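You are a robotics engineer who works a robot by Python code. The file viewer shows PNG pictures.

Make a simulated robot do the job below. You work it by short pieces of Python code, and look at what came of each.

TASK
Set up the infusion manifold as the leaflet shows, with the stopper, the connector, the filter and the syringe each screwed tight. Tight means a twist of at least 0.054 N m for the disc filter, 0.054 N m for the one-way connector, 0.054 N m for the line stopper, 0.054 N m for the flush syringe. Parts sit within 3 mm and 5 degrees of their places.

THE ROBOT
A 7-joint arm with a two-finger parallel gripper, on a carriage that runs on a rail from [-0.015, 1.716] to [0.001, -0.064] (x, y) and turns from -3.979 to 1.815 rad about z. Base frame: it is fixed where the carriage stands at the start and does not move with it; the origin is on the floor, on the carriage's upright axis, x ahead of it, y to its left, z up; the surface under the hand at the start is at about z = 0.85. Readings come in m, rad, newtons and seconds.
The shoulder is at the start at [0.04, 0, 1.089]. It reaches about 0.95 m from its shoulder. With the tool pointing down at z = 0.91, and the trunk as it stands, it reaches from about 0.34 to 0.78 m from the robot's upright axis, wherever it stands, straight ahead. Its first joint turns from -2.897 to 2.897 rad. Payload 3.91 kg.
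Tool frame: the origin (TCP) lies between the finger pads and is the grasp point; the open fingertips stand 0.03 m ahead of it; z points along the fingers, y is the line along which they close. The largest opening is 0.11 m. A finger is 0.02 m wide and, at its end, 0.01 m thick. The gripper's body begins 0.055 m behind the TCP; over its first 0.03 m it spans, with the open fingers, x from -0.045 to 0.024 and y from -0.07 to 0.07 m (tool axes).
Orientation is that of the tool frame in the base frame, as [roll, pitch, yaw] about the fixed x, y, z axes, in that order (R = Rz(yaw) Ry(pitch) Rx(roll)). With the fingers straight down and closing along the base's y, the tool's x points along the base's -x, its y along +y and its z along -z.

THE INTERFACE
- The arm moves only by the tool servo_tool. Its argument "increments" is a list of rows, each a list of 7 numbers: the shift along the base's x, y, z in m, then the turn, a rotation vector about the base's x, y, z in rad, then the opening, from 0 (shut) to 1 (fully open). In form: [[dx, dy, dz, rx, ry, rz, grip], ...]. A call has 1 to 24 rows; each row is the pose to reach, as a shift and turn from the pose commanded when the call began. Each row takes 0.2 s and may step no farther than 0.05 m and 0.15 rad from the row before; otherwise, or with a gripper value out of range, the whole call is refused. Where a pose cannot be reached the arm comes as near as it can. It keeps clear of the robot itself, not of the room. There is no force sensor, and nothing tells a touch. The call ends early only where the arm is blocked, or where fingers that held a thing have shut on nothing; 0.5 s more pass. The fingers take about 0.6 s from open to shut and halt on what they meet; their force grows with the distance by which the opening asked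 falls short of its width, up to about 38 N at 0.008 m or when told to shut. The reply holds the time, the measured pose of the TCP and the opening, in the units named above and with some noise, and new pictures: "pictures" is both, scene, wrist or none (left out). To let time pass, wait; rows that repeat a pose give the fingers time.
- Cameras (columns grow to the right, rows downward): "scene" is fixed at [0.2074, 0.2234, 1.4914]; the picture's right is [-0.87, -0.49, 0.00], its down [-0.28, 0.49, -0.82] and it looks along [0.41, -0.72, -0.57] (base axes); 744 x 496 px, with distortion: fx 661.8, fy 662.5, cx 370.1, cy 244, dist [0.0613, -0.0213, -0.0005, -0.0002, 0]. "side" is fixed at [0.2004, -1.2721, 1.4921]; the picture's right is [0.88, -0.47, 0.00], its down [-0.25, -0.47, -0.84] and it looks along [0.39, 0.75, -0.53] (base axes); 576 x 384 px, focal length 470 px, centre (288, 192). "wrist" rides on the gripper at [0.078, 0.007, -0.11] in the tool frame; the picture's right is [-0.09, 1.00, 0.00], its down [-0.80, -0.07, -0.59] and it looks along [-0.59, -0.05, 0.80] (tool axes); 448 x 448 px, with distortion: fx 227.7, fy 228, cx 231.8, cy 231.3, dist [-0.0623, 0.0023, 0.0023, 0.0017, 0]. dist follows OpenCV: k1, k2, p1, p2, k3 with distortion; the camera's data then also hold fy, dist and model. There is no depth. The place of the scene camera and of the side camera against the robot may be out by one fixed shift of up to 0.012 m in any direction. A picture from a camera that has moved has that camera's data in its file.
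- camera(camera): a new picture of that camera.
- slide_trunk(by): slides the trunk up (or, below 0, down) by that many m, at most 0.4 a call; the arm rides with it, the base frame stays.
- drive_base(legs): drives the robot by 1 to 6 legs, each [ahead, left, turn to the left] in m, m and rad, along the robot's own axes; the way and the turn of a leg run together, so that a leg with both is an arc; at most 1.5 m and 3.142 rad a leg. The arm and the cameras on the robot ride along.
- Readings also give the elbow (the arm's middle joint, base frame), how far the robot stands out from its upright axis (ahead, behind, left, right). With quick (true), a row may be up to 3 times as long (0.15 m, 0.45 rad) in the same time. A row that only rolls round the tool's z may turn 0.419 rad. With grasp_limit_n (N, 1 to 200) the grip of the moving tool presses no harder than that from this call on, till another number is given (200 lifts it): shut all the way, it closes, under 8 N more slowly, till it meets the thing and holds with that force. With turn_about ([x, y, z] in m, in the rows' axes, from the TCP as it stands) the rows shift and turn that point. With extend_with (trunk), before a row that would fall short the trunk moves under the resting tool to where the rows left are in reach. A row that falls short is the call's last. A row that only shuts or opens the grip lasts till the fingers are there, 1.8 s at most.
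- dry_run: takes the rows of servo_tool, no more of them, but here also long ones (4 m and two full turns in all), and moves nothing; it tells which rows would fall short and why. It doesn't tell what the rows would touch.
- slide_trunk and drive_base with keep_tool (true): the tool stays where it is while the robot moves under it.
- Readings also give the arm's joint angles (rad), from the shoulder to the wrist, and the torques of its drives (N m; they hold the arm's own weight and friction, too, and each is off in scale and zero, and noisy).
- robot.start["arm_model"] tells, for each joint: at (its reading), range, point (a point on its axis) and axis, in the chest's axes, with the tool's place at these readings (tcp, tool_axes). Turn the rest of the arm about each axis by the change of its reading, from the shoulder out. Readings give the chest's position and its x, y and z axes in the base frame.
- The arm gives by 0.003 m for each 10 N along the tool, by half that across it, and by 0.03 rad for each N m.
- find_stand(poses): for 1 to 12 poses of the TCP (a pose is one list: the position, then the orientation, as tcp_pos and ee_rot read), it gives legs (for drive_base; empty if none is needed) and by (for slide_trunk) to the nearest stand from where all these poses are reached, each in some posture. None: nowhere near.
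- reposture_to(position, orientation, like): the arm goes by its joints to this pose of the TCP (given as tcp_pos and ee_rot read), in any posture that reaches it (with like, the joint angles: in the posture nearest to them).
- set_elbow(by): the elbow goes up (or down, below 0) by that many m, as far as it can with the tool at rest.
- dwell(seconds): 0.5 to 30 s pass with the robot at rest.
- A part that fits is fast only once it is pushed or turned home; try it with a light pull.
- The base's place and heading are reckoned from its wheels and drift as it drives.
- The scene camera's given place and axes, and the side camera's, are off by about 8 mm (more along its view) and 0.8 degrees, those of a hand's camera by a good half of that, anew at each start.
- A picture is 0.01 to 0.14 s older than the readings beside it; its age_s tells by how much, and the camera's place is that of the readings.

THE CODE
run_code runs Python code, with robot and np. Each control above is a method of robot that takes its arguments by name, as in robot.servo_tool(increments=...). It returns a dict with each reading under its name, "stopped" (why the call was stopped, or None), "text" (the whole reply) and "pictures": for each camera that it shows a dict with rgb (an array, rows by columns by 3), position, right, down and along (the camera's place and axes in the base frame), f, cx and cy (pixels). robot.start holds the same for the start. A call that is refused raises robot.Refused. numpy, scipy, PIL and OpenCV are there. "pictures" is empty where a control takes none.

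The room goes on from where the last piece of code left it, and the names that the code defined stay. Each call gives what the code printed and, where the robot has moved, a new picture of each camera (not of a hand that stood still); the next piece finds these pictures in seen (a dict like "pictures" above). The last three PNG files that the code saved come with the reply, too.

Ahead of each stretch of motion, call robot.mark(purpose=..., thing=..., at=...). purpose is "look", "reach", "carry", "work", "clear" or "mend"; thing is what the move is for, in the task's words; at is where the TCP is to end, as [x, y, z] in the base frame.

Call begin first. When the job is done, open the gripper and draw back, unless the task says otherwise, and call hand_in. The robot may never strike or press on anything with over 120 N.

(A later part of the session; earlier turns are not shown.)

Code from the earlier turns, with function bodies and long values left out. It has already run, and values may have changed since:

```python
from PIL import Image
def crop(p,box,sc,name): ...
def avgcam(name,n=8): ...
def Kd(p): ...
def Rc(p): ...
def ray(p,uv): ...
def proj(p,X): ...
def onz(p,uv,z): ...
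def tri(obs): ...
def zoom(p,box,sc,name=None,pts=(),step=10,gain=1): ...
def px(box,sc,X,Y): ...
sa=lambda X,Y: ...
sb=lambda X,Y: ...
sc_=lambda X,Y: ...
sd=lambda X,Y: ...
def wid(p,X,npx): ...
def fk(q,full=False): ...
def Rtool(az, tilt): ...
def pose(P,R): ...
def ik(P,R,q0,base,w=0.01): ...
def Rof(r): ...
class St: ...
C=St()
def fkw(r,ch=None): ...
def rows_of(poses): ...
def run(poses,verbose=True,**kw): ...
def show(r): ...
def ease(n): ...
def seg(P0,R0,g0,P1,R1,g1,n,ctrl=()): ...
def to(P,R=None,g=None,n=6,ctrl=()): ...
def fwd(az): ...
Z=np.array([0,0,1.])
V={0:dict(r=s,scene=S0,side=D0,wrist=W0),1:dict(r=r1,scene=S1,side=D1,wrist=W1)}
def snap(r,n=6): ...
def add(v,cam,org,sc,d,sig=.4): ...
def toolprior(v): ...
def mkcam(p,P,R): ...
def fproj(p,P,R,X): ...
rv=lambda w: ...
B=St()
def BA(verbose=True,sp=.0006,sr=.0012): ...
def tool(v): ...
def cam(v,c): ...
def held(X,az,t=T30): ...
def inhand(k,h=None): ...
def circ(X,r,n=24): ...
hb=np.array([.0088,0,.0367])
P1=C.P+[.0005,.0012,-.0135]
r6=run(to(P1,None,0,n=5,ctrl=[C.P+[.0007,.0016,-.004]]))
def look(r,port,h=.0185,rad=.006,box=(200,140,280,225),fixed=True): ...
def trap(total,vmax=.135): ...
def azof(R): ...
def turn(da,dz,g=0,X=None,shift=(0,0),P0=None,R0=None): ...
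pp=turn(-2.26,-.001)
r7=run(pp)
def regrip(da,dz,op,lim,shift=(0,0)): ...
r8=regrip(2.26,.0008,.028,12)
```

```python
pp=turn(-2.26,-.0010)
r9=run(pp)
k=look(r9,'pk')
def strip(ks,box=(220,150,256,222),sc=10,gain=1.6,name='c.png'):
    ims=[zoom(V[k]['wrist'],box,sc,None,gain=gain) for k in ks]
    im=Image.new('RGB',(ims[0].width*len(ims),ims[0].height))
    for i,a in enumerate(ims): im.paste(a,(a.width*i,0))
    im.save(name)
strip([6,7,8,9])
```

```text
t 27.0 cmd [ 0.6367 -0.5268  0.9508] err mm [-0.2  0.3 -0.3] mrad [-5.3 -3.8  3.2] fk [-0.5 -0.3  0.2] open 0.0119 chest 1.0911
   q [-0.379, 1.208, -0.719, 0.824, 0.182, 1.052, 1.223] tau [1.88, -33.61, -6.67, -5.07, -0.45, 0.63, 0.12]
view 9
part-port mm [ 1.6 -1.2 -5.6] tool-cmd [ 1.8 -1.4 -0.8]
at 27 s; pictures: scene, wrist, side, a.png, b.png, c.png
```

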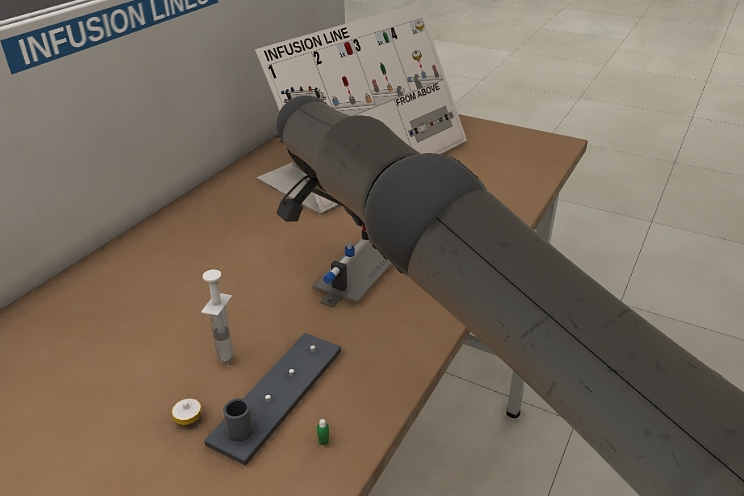

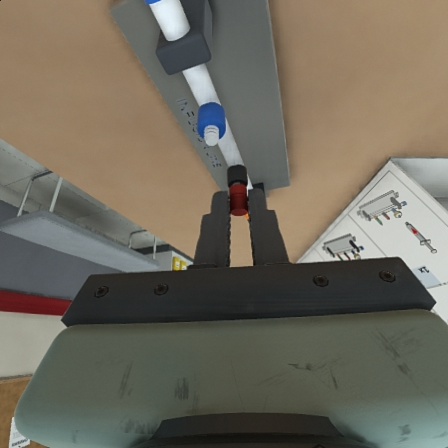

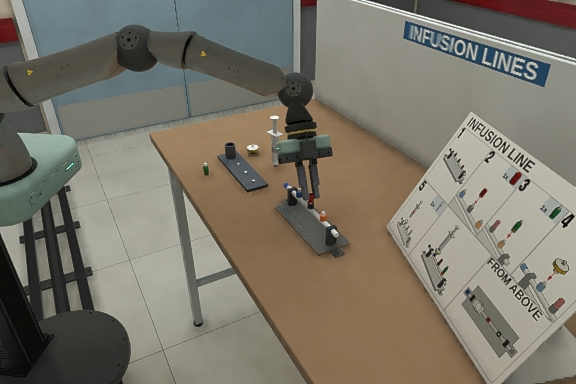

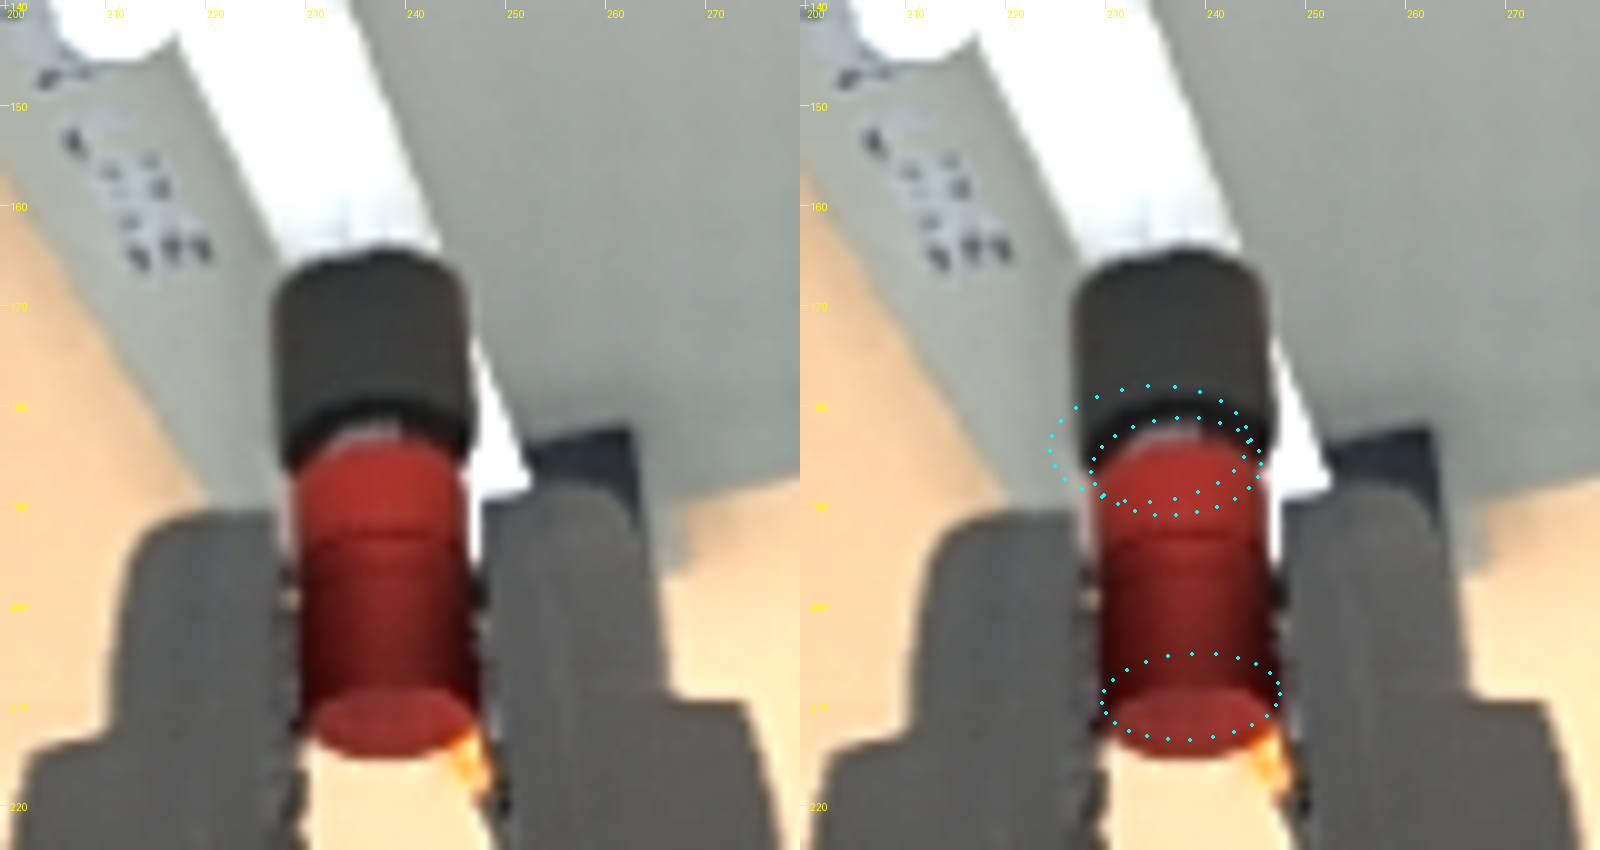

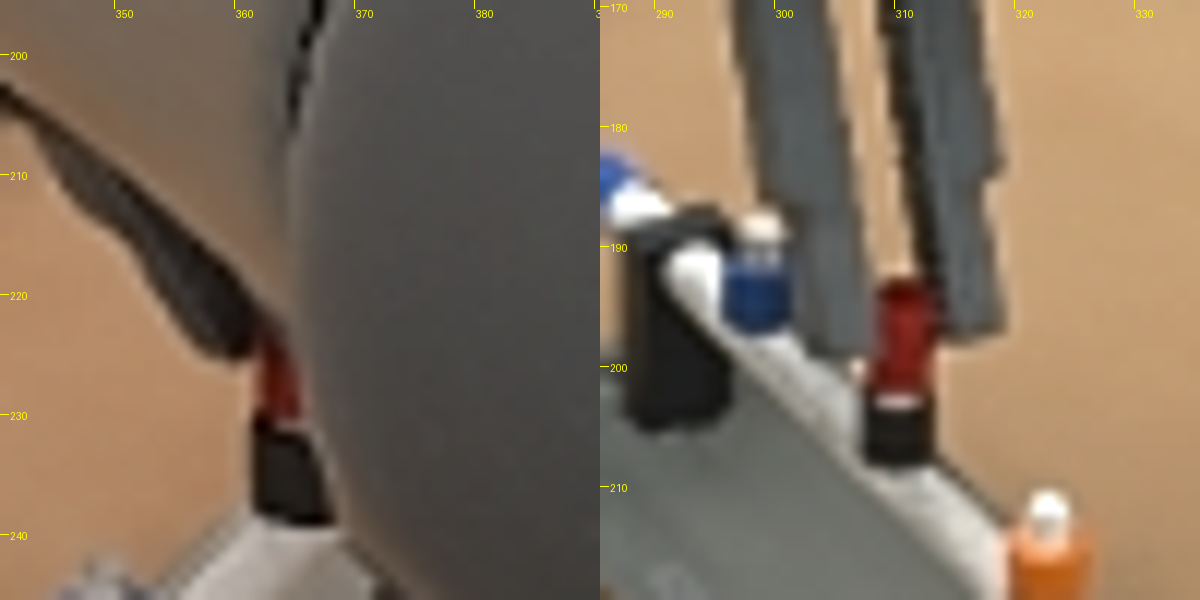

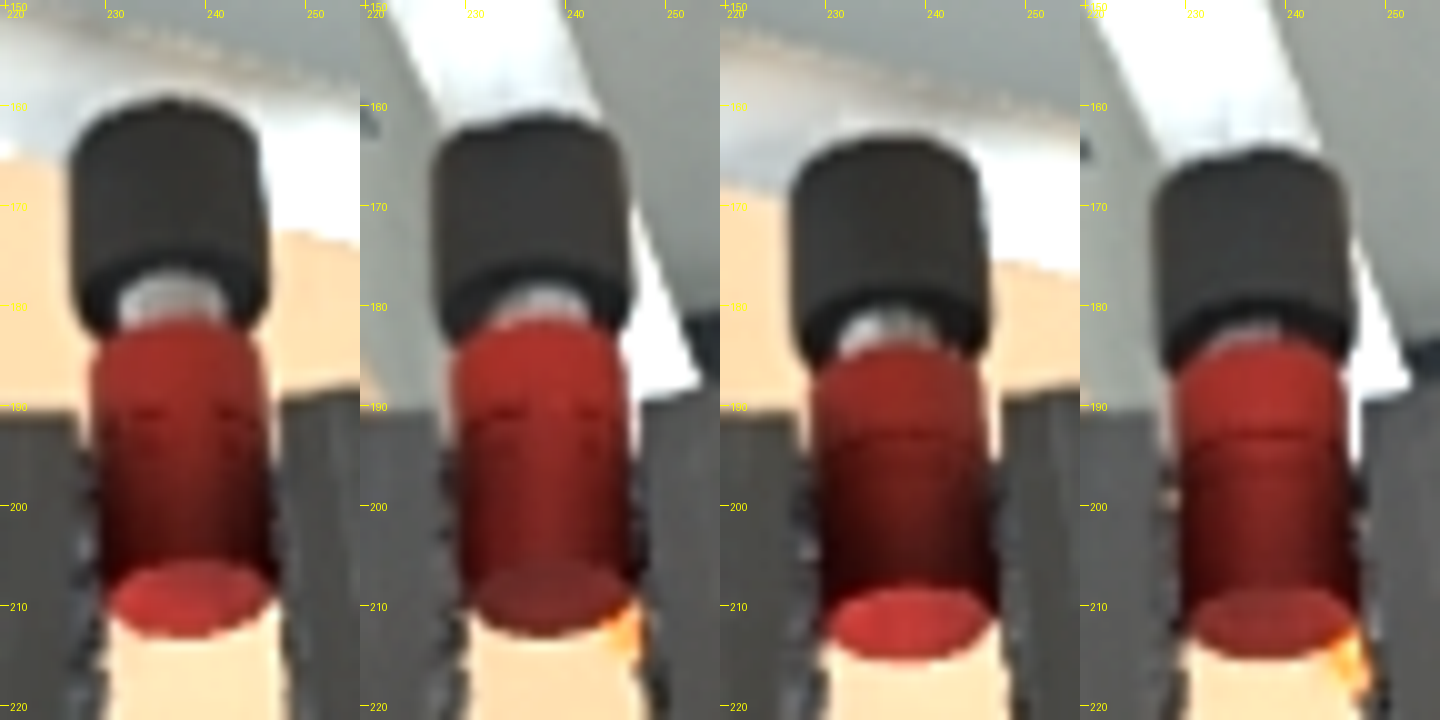

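```python
r10=regrip(2.26,.0008,.026,12)
snap(r10)
r11=run(turn(-2.26,-.0010))
k=look(r11,'pk')
strip([8,10,9,11])
from scipy.ndimage import map_coordinates
def edge(k,y0,y1,w,x=(235,240)):
    a=(V[k]['wrist']['rgbf'][y0:y1,x[0]:x[1]]@np.array(w,float)).mean(1);d=np.diff(a);i=np.argmax(d);j=np.arange(max(i-1,0),min(i+2,len(d)));ww=np.clip(d[j],0,None)
    return y0+.5+(j*ww).sum()/ww.sum()
for k in [6,8,10,7,9,11]:
    e0=edge(k,155,172,[-1,-1,-1]);e1=edge(k,178,190,[1,-1,0]);e2=edge(k,208,220,[0,1,0]);print(k,round(e0,2),round(e1-e0,2),round(e2-e0,2))
```

```text
t 31.6 cmd [ 0.6249 -0.5422  0.9516] err mm [-2.2  0.5 -0.2] mrad [1.3 2.5 2.9] fk [-0.6  0.5  1.5] open 0.026 chest 1.091
   q [0.386, 1.166, 0.569, 0.834, -0.023, 1.042, -1.267] tau [1.36, -33.9, 1.06, -6.46, 0.37, -0.14, 0.11]
t 32.9 cmd [ 0.6249 -0.5422  0.9516] err mm [-1.   0.1  0.4] mrad [-6.1 -2.5 -2.2] fk [-0.  -1.6  1.3] open 0.0121 chest 1.091
   q [0.386, 1.166, 0.567, 0.834, -0.024, 1.033, -1.269] tau [0.47, -33.56, 1.03, -5.38, 0.47, 0.39, 0.14]
view 10
t 37.1 cmd [ 0.6367 -0.5268  0.9506] err mm [ 0.1 -0.3 -0.8] mrad [-2.8 -1.7  0.7] fk [ 0.3 -0.1  0.9] open 0.0121 chest 1.0911
   q [-0.372, 1.208, -0.705, 0.813, 0.168, 1.061, 1.229] tau [0.52, -33.82, -5.96, -5.39, -0.26, 0.38, 0.17]
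view 11
part-port mm [ 0.8 -1.4 -5.5] tool-cmd [ 1.1 -1.7 -0.6]
6 159.35 22.1 53.94
8 163.04 20.61 52.63
10 162.07 19.41 51.4
7 160.76 20.66 52.52
9 164.25 19.33 51.26
11 163.26 18.15 50.03
at 37 s; pictures: scene, wrist, side, a.png, b.png, c.png
```

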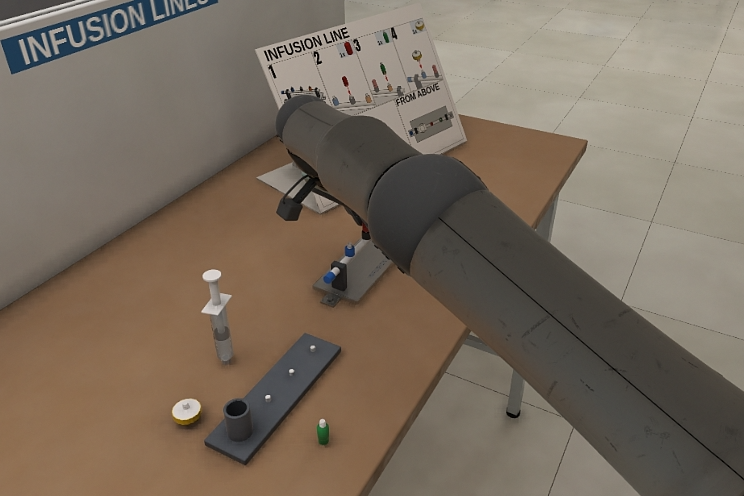

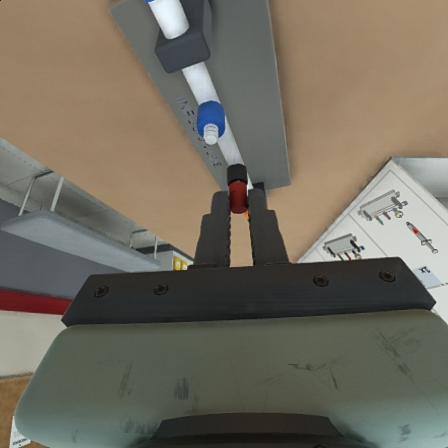

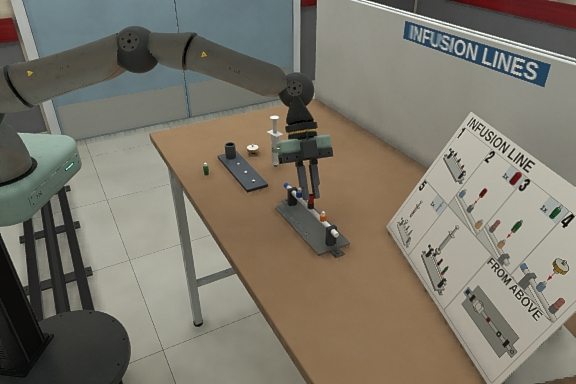

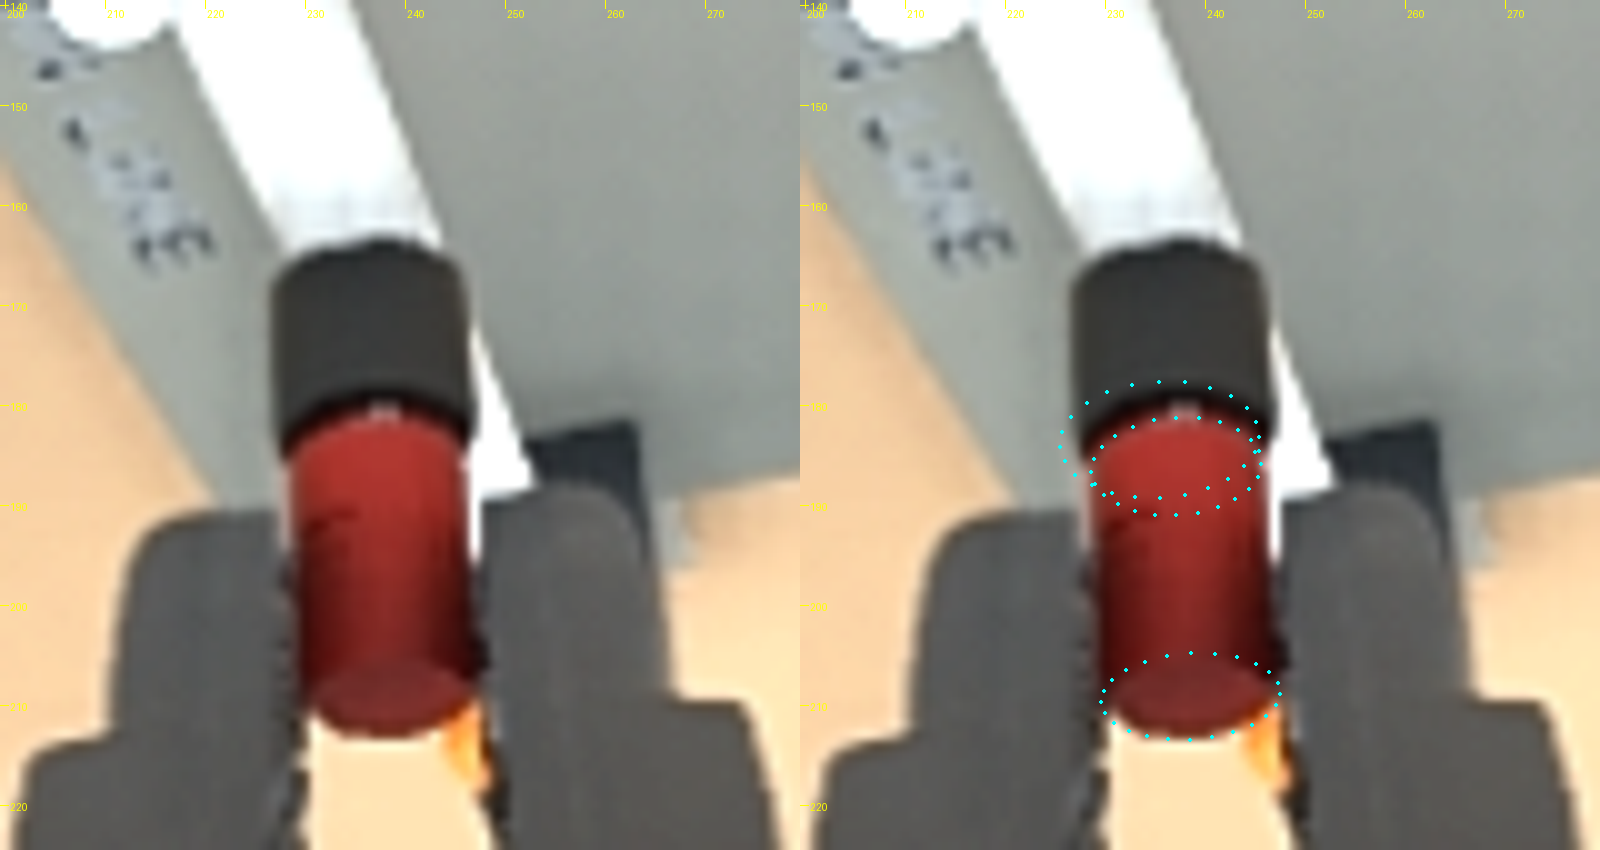

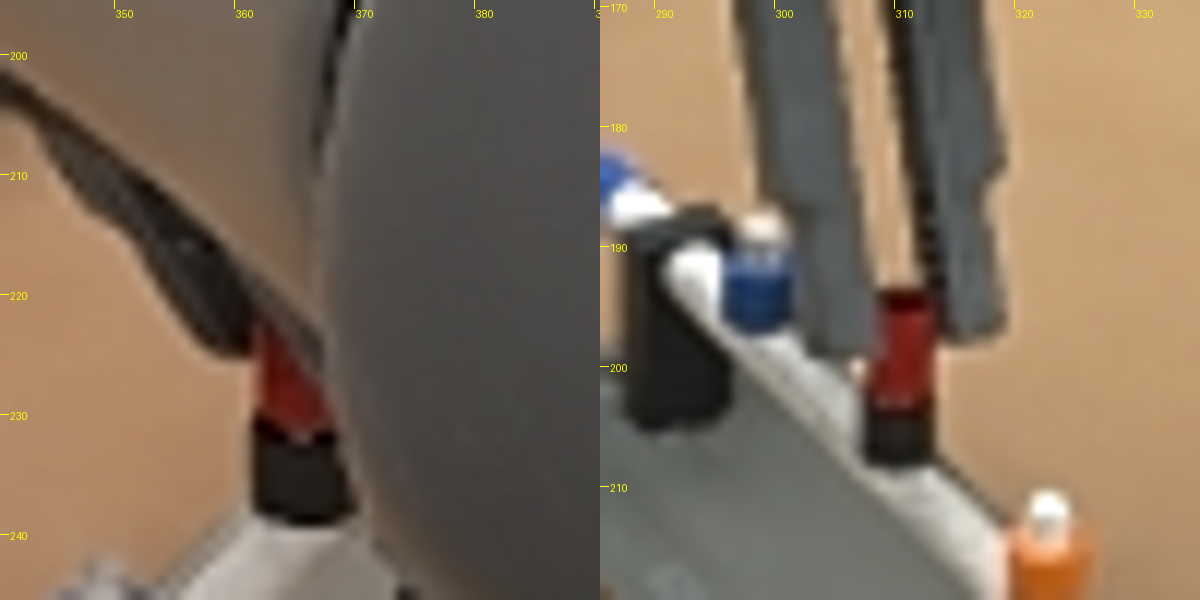

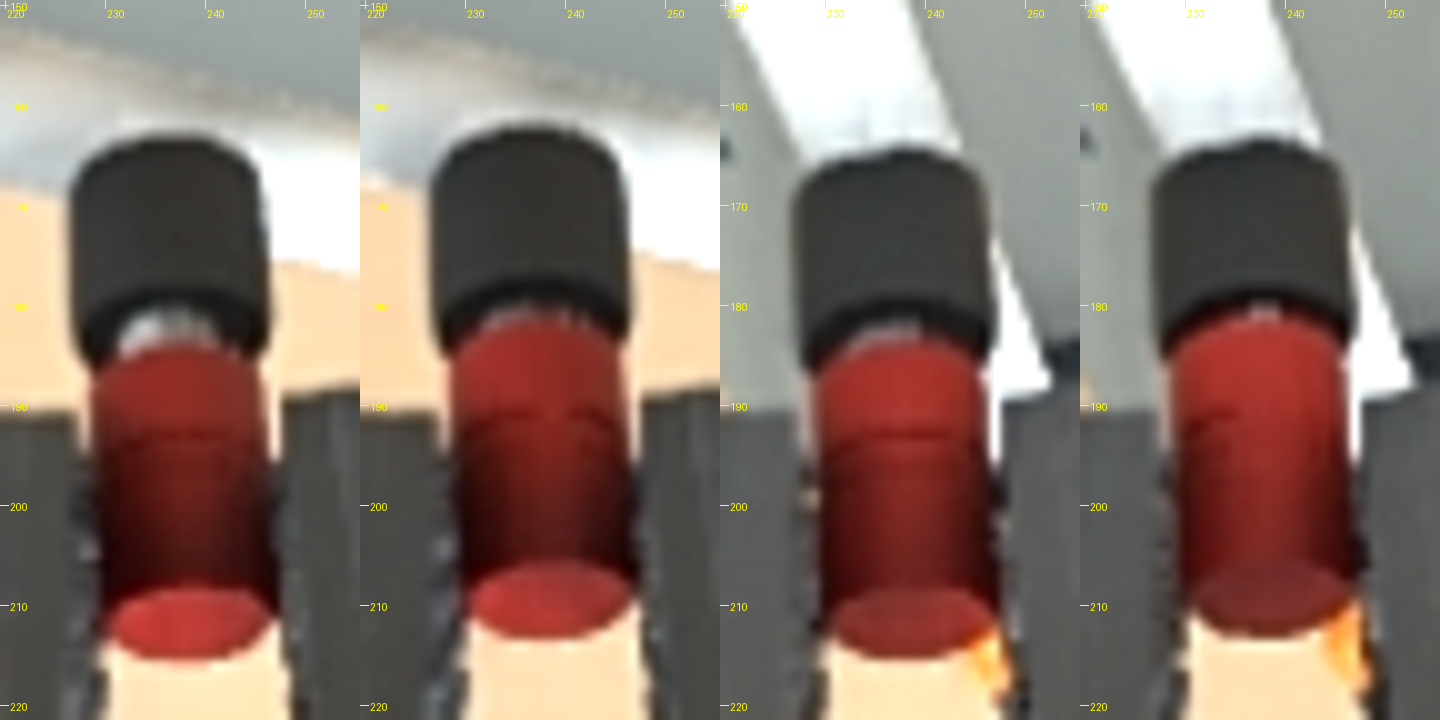

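```python
r=regrip(2.26,.0003,.026,12)
k0=snap(r)
r=run(turn(-2.26,-.0010))
k=look(r,'pk')
strip([10,k0,11,k])
for k in [10,k0,11,k]:
    e0=edge(k,155,172,[-1,-1,-1]);e1=edge(k,176,190,[1,-1,0]);e2=edge(k,208,220,[0,1,0]);print(k,round(e0,2),round(e1-e0,2),round(e2-e0,2))
```

```text
t 41.9 cmd [ 0.6249 -0.5422  0.9509] err mm [-0.5 -0.1  0.3] mrad [ 0.6 -0.1  0.9] fk [-0.7 -0.3  0.5] open 0.0261 chest 1.0892
   q [0.38, 1.161, 0.546, 0.836, 0.005, 1.038, -1.281] tau [0.99, -33.33, 0.64, -6.39, 0.36, -0.1, 0.17]
t 43.3 cmd [ 0.6249 -0.5422  0.9509] err mm [-0.1 -0.9 -0.7] mrad [-3.6 -3.5 -3.2] fk [-0.1 -0.7  0.5] open 0.0119 chest 1.0892
   q [0.38, 1.159, 0.545, 0.84, 0.005, 1.03, -1.279] tau [0.68, -33.53, 0.86, -5.49, 0.42, 0.35, 0.15]
view 12
t 47.5 cmd [ 0.6367 -0.5268  0.9499] err mm [ 1.1 -0.7  0.2] mrad [-6.5 -0.  -3.8] fk [-0.3 -0.3  0.3] open 0.0119 chest 1.0892
   q [-0.379, 1.216, -0.73, 0.808, 0.188, 1.07, 1.229] tau [0.55, -32.81, -5.86, -5.26, -0.07, 0.45, 0.16]
view 13
part-port mm [ 1.7 -0.9 -5.3] tool-cmd [ 2.1 -1.1  0.4]
10 162.07 19.41 51.4
12 163.12 18.28 50.0
11 163.26 18.15 50.03
13 164.39 16.25 48.47
at 47 s; pictures: scene, wrist, side, a.png, b.png, c.png
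```

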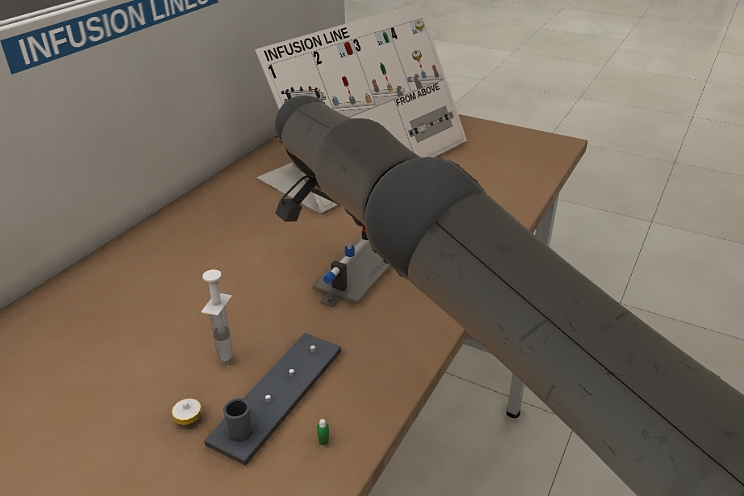

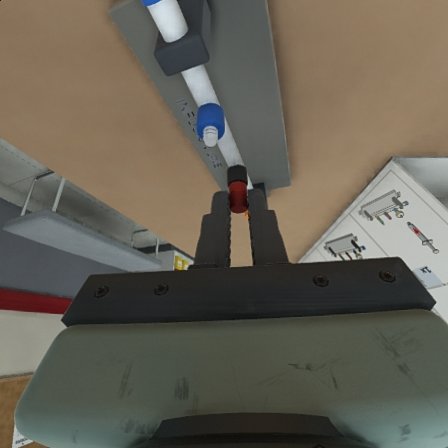

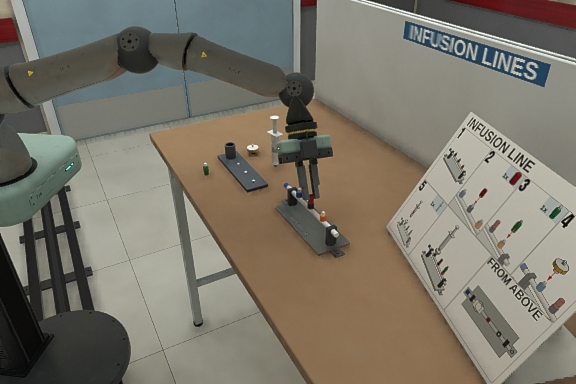

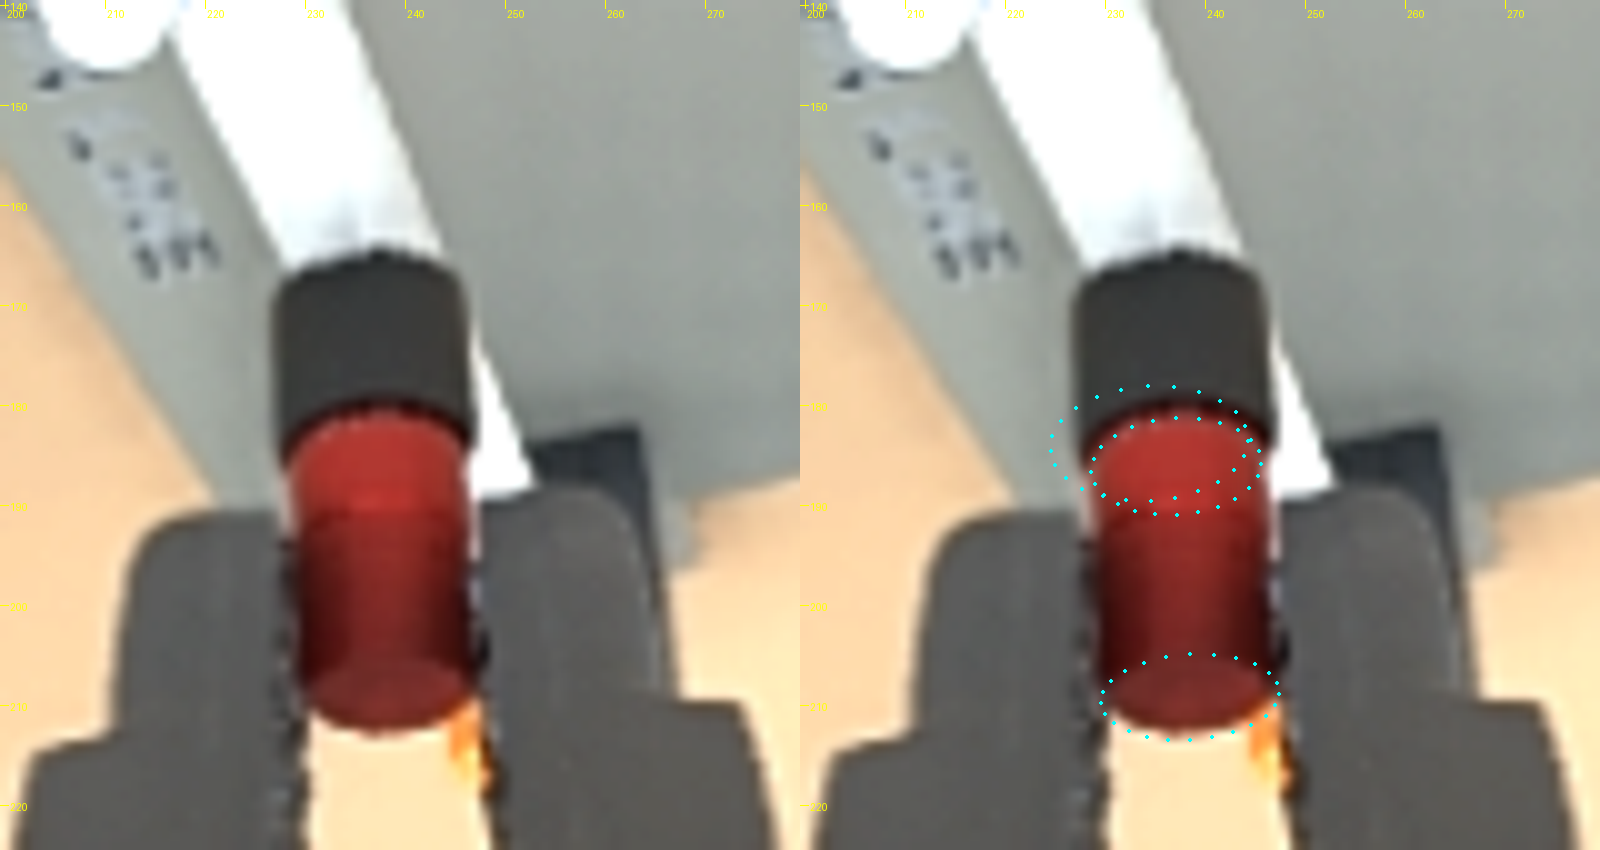

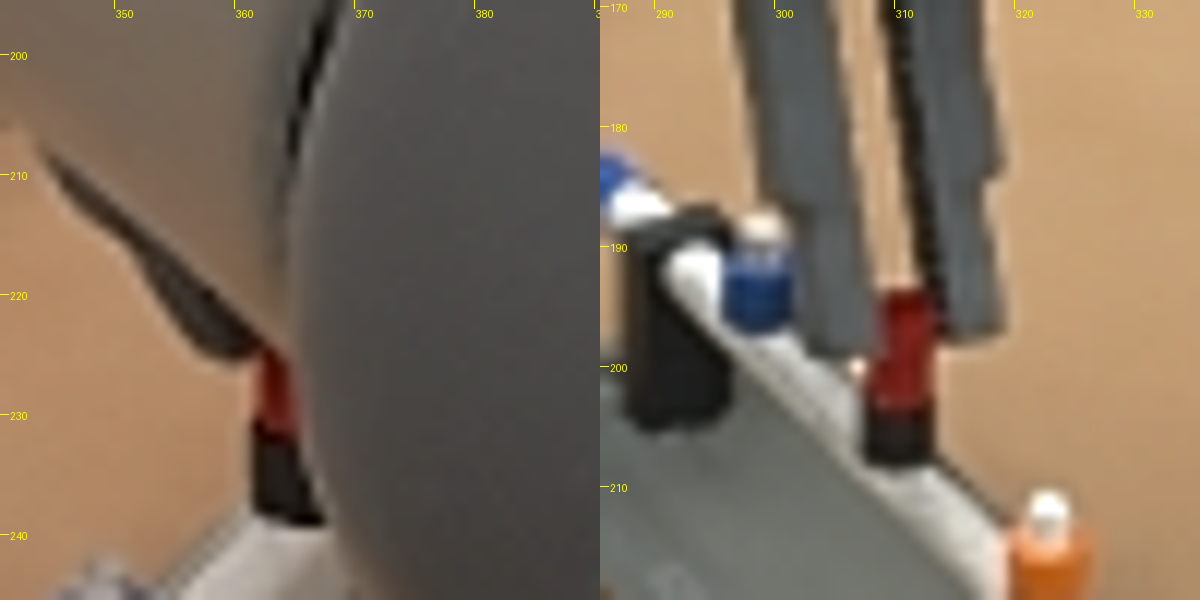

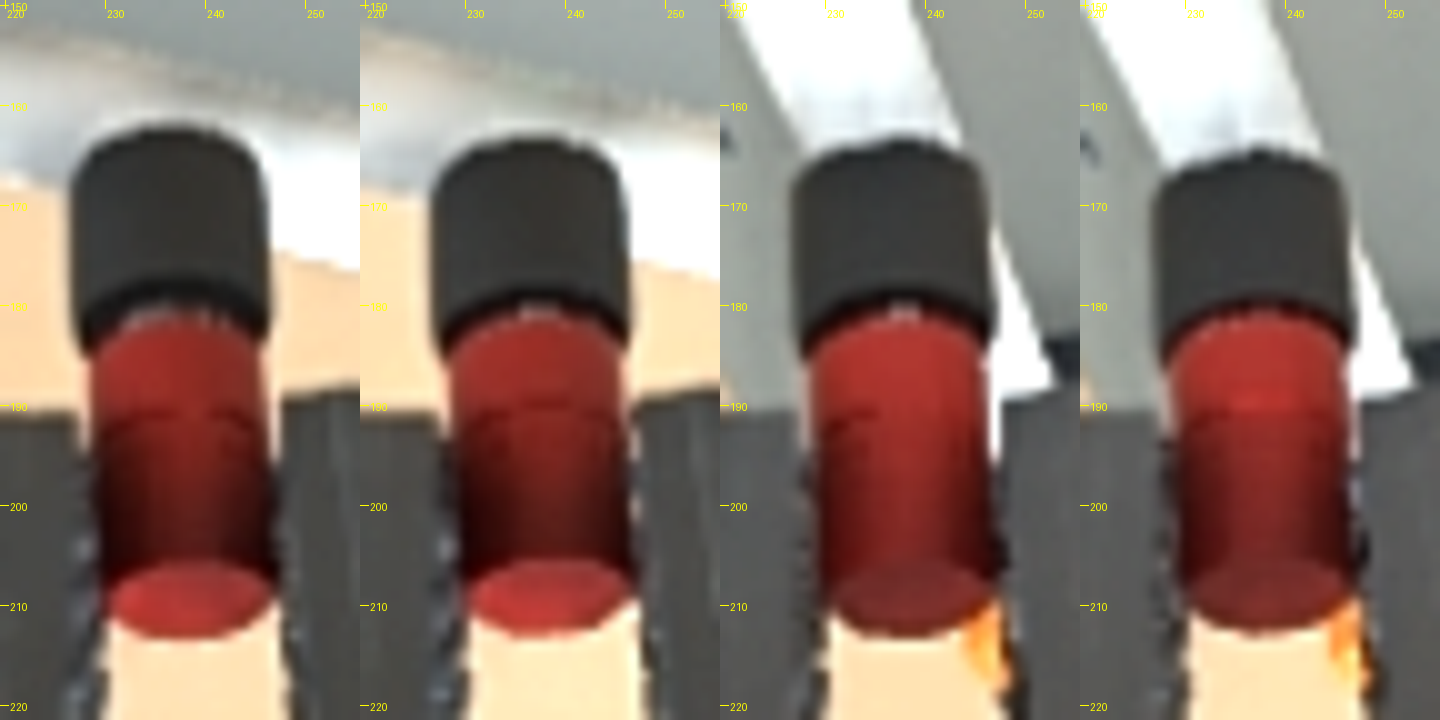

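```python
r=regrip(2.26,.0,.026,12)
k0=snap(r)
r=run(turn(-1.1,-.0004))
k=look(r,'pk')
strip([12,13,k0,k])
for k in [13,k0,k]:
    e0=edge(k,155,172,[-1,-1,-1]);e1=edge(k,176,190,[1,-1,0]);e2=edge(k,208,220,[0,1,0]);print(k,round(e0,2),round(e1-e0,2),round(e2-e0,2))
```

```text
t 52.0 cmd [ 0.6249 -0.5422  0.9499] err mm [-0.4 -0.8  0.8] mrad [ 2.   2.9 -1.6] fk [-0.9 -0.6  0.7] open 0.0257 chest 1.0892
   q [0.382, 1.168, 0.559, 0.827, -0.014, 1.047, -1.269] tau [0.71, -33.74, 1.03, -6.37, 0.35, -0.1, 0.13]
t 53.4 cmd [ 0.6249 -0.5422  0.9499] err mm [-0.6 -1.4 -0.3] mrad [ 0.6 -0.1 -2.1] fk [-0.5 -1.   0.8] open 0.0118 chest 1.0892
   q [0.382, 1.168, 0.559, 0.827, -0.014, 1.044, -1.271] tau [0.76, -33.22, 1.1, -5.33, 0.46, 0.32, 0.12]
view 14
t 55.9 cmd [ 0.6257 -0.531   0.9495] err mm [-0.8  0.1  0.6] mrad [-1.9 -0.3  5.6] fk [-0.3 -1.   1.1] open 0.0117 chest 1.0892
   q [0.009, 0.883, -0.038, 1.292, 0.087, 0.442, -0.091] tau [0.08, -31.31, -1.65, -6.8, 0.22, -0.58, 0.16]
view 15
part-port mm [ 1.1 -0.1 -5.9] tool-cmd [ 1.4 -0.5  0.2]
13 164.39 16.25 48.47
14 164.1 16.44 48.36
15 164.18 16.31 48.23
at 56 s; pictures: scene, wrist, side, a.png, b.png, c.png
```

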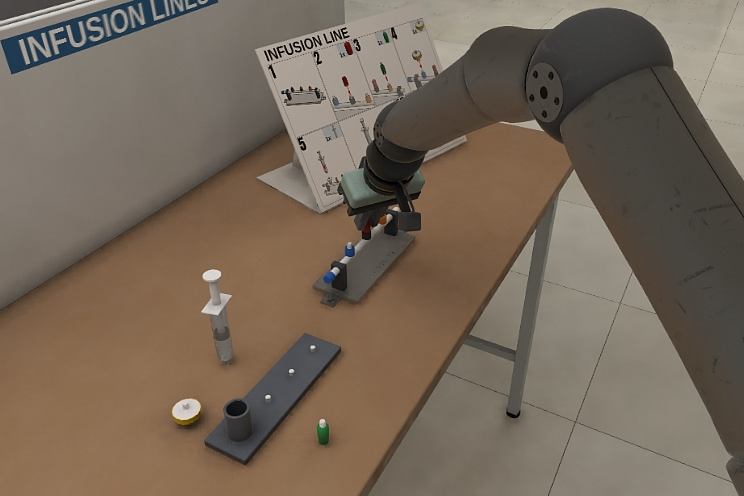

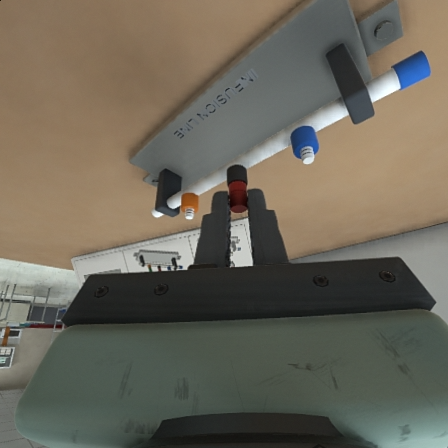

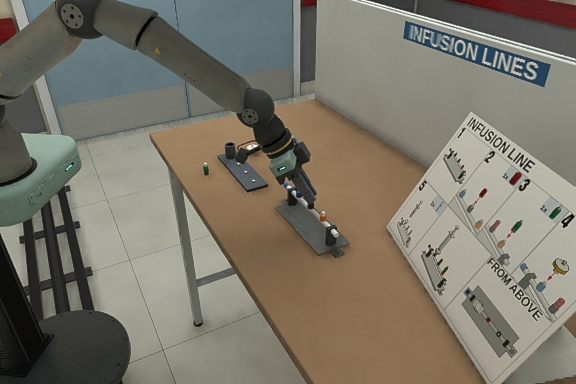

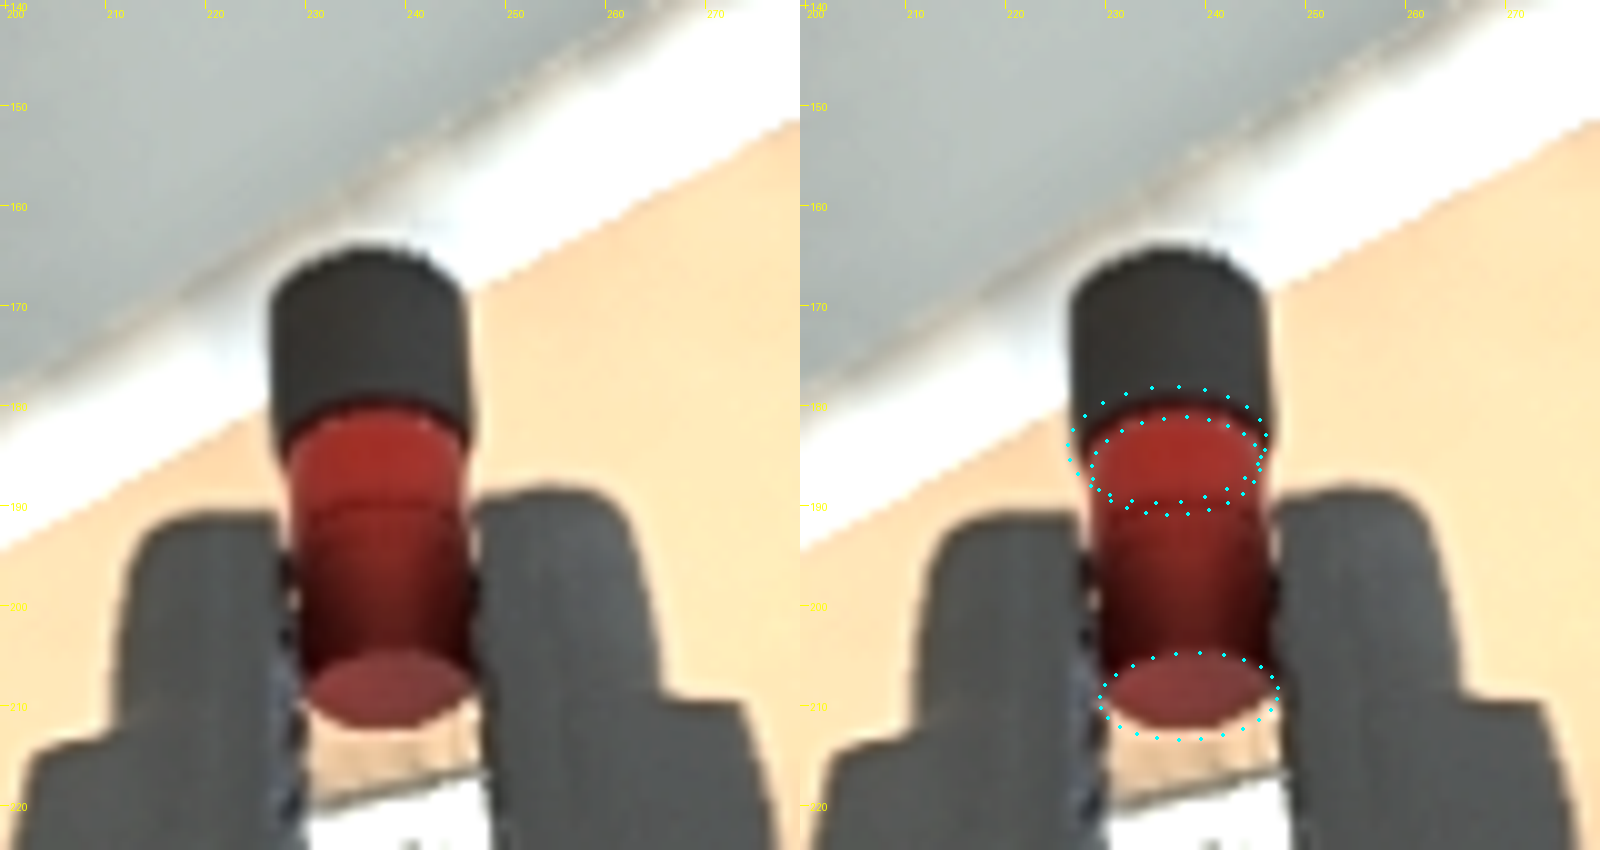

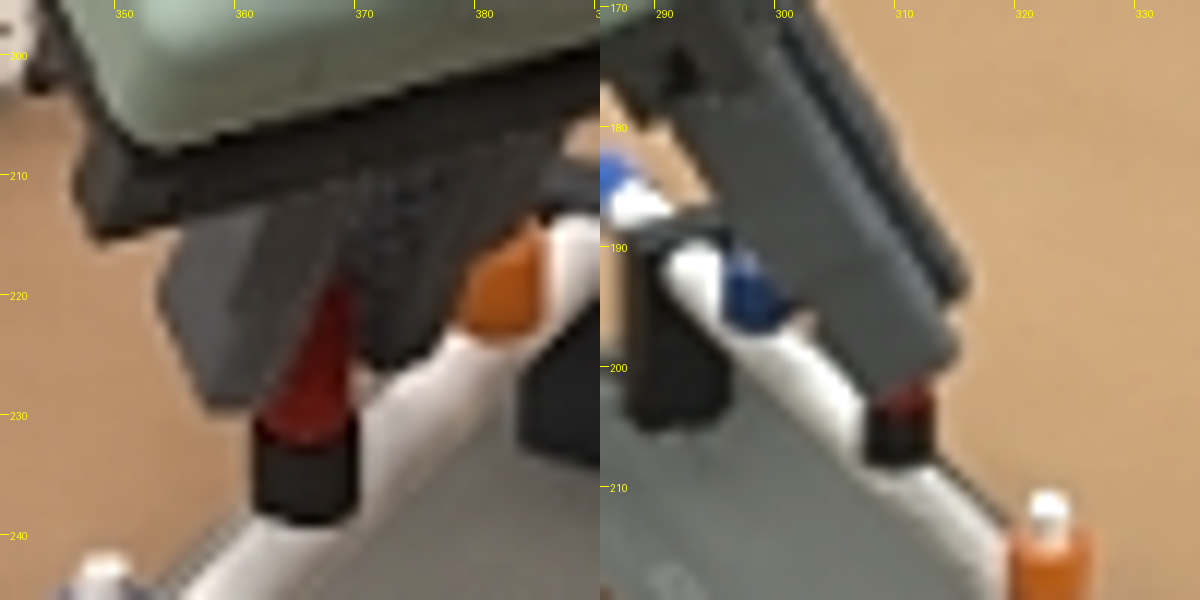

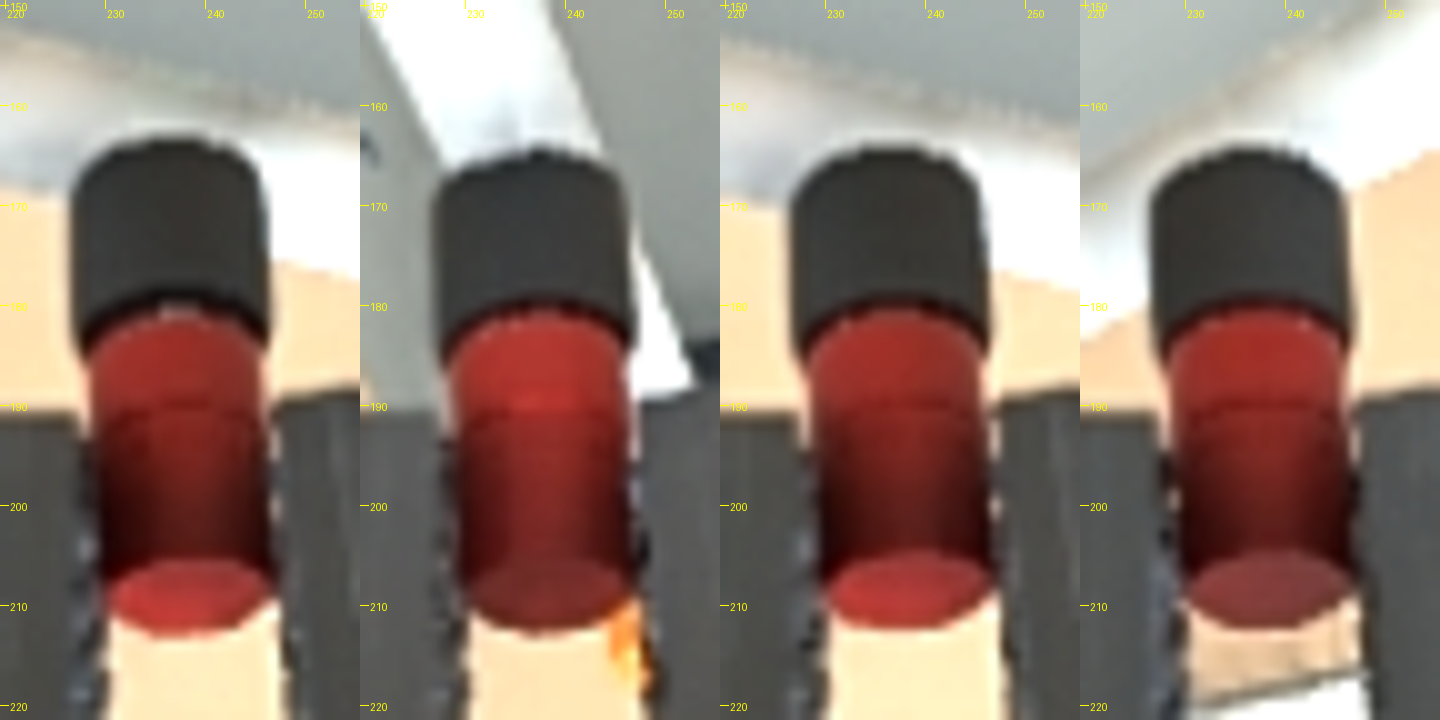

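```python
def taus(n=4):
    T=np.array([robot.dwell(seconds=.5)['joint torques'] for i in range(n)]);print(T,'\nmean',T.mean(0));return T
T_=taus(4)
```

```text
[[ -0.85 -30.99  -1.72  -7.24   0.26  -0.54   0.21]
 [ -0.58 -31.2   -1.42  -7.18   0.23  -0.59   0.16]
 [ -0.59 -31.15  -1.44  -7.1    0.25  -0.6    0.15]
 [ -0.7  -31.23  -1.37  -7.12   0.25  -0.58   0.17]] 
mean [ -0.68   -31.1425  -1.4875  -7.16     0.2475  -0.5775   0.1725]
at 58 s; pictures: scene, wrist, side
```

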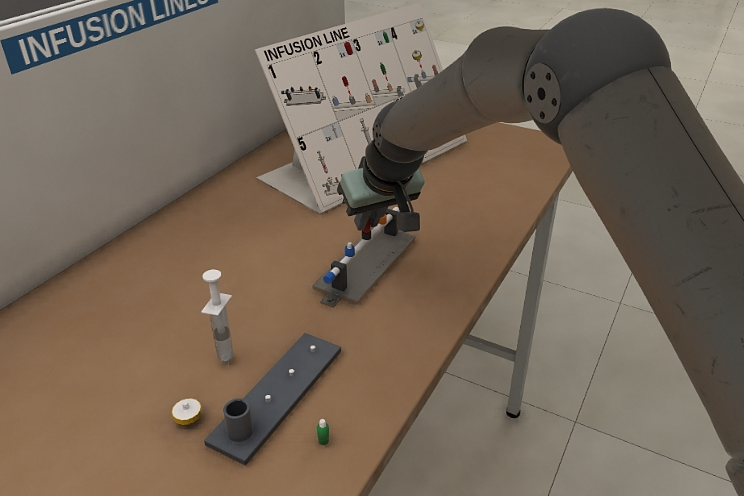

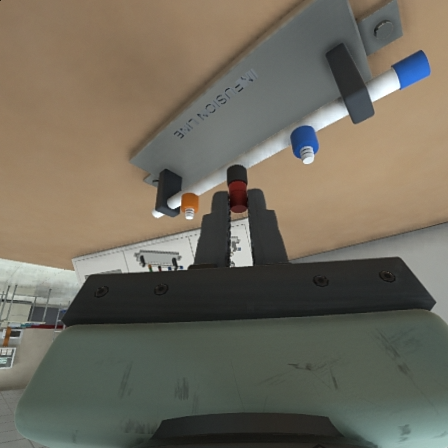

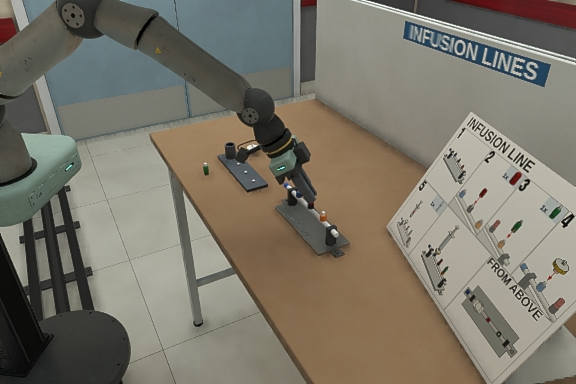

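```python
r=run(turn(-1.16,-.0002),grasp_limit_n=18)
T_=taus(2)
k=look(r,'pk')
strip([13,14,15,k])
for k in [13,14,15,k]:
    e0=edge(k,155,172,[-1,-1,-1]);e1=edge(k,176,190,[1,-1,0]);e2=edge(k,208,220,[0,1,0]);print(k,round(e0,2),round(e1-e0,2),round(e2-e0,2))
```

```text
t 60.7 cmd [ 0.6367 -0.5268  0.9493] err mm [-0.7  1.2  2. ] mrad [-1.5 -0.2  1.7] fk [0.2 0.4 0.6] open 0.0115 chest 1.0892
   q [-0.375, 1.21, -0.714, 0.812, 0.178, 1.065, 1.225] tau [2.72, -31.08, -6.57, -4.8, -0.39, 0.19, 0.2]
[[  2.79 -31.41  -6.49  -4.55  -0.46   0.21   0.19]
 [  2.67 -30.96  -6.66  -4.41  -0.48   0.23   0.16]] 
mean [  2.73  -31.185  -6.575  -4.48   -0.47    0.22    0.175]
view 16
part-port mm [ 1.7  0.4 -4.9] tool-cmd [ 2.  -0.   1.4]
13 164.39 16.25 48.47
14 164.1 16.44 48.36
15 164.18 16.31 48.23
16 165.4 16.03 47.83
at 62 s; pictures: scene, wrist, side, a.png, b.png, c.png
```

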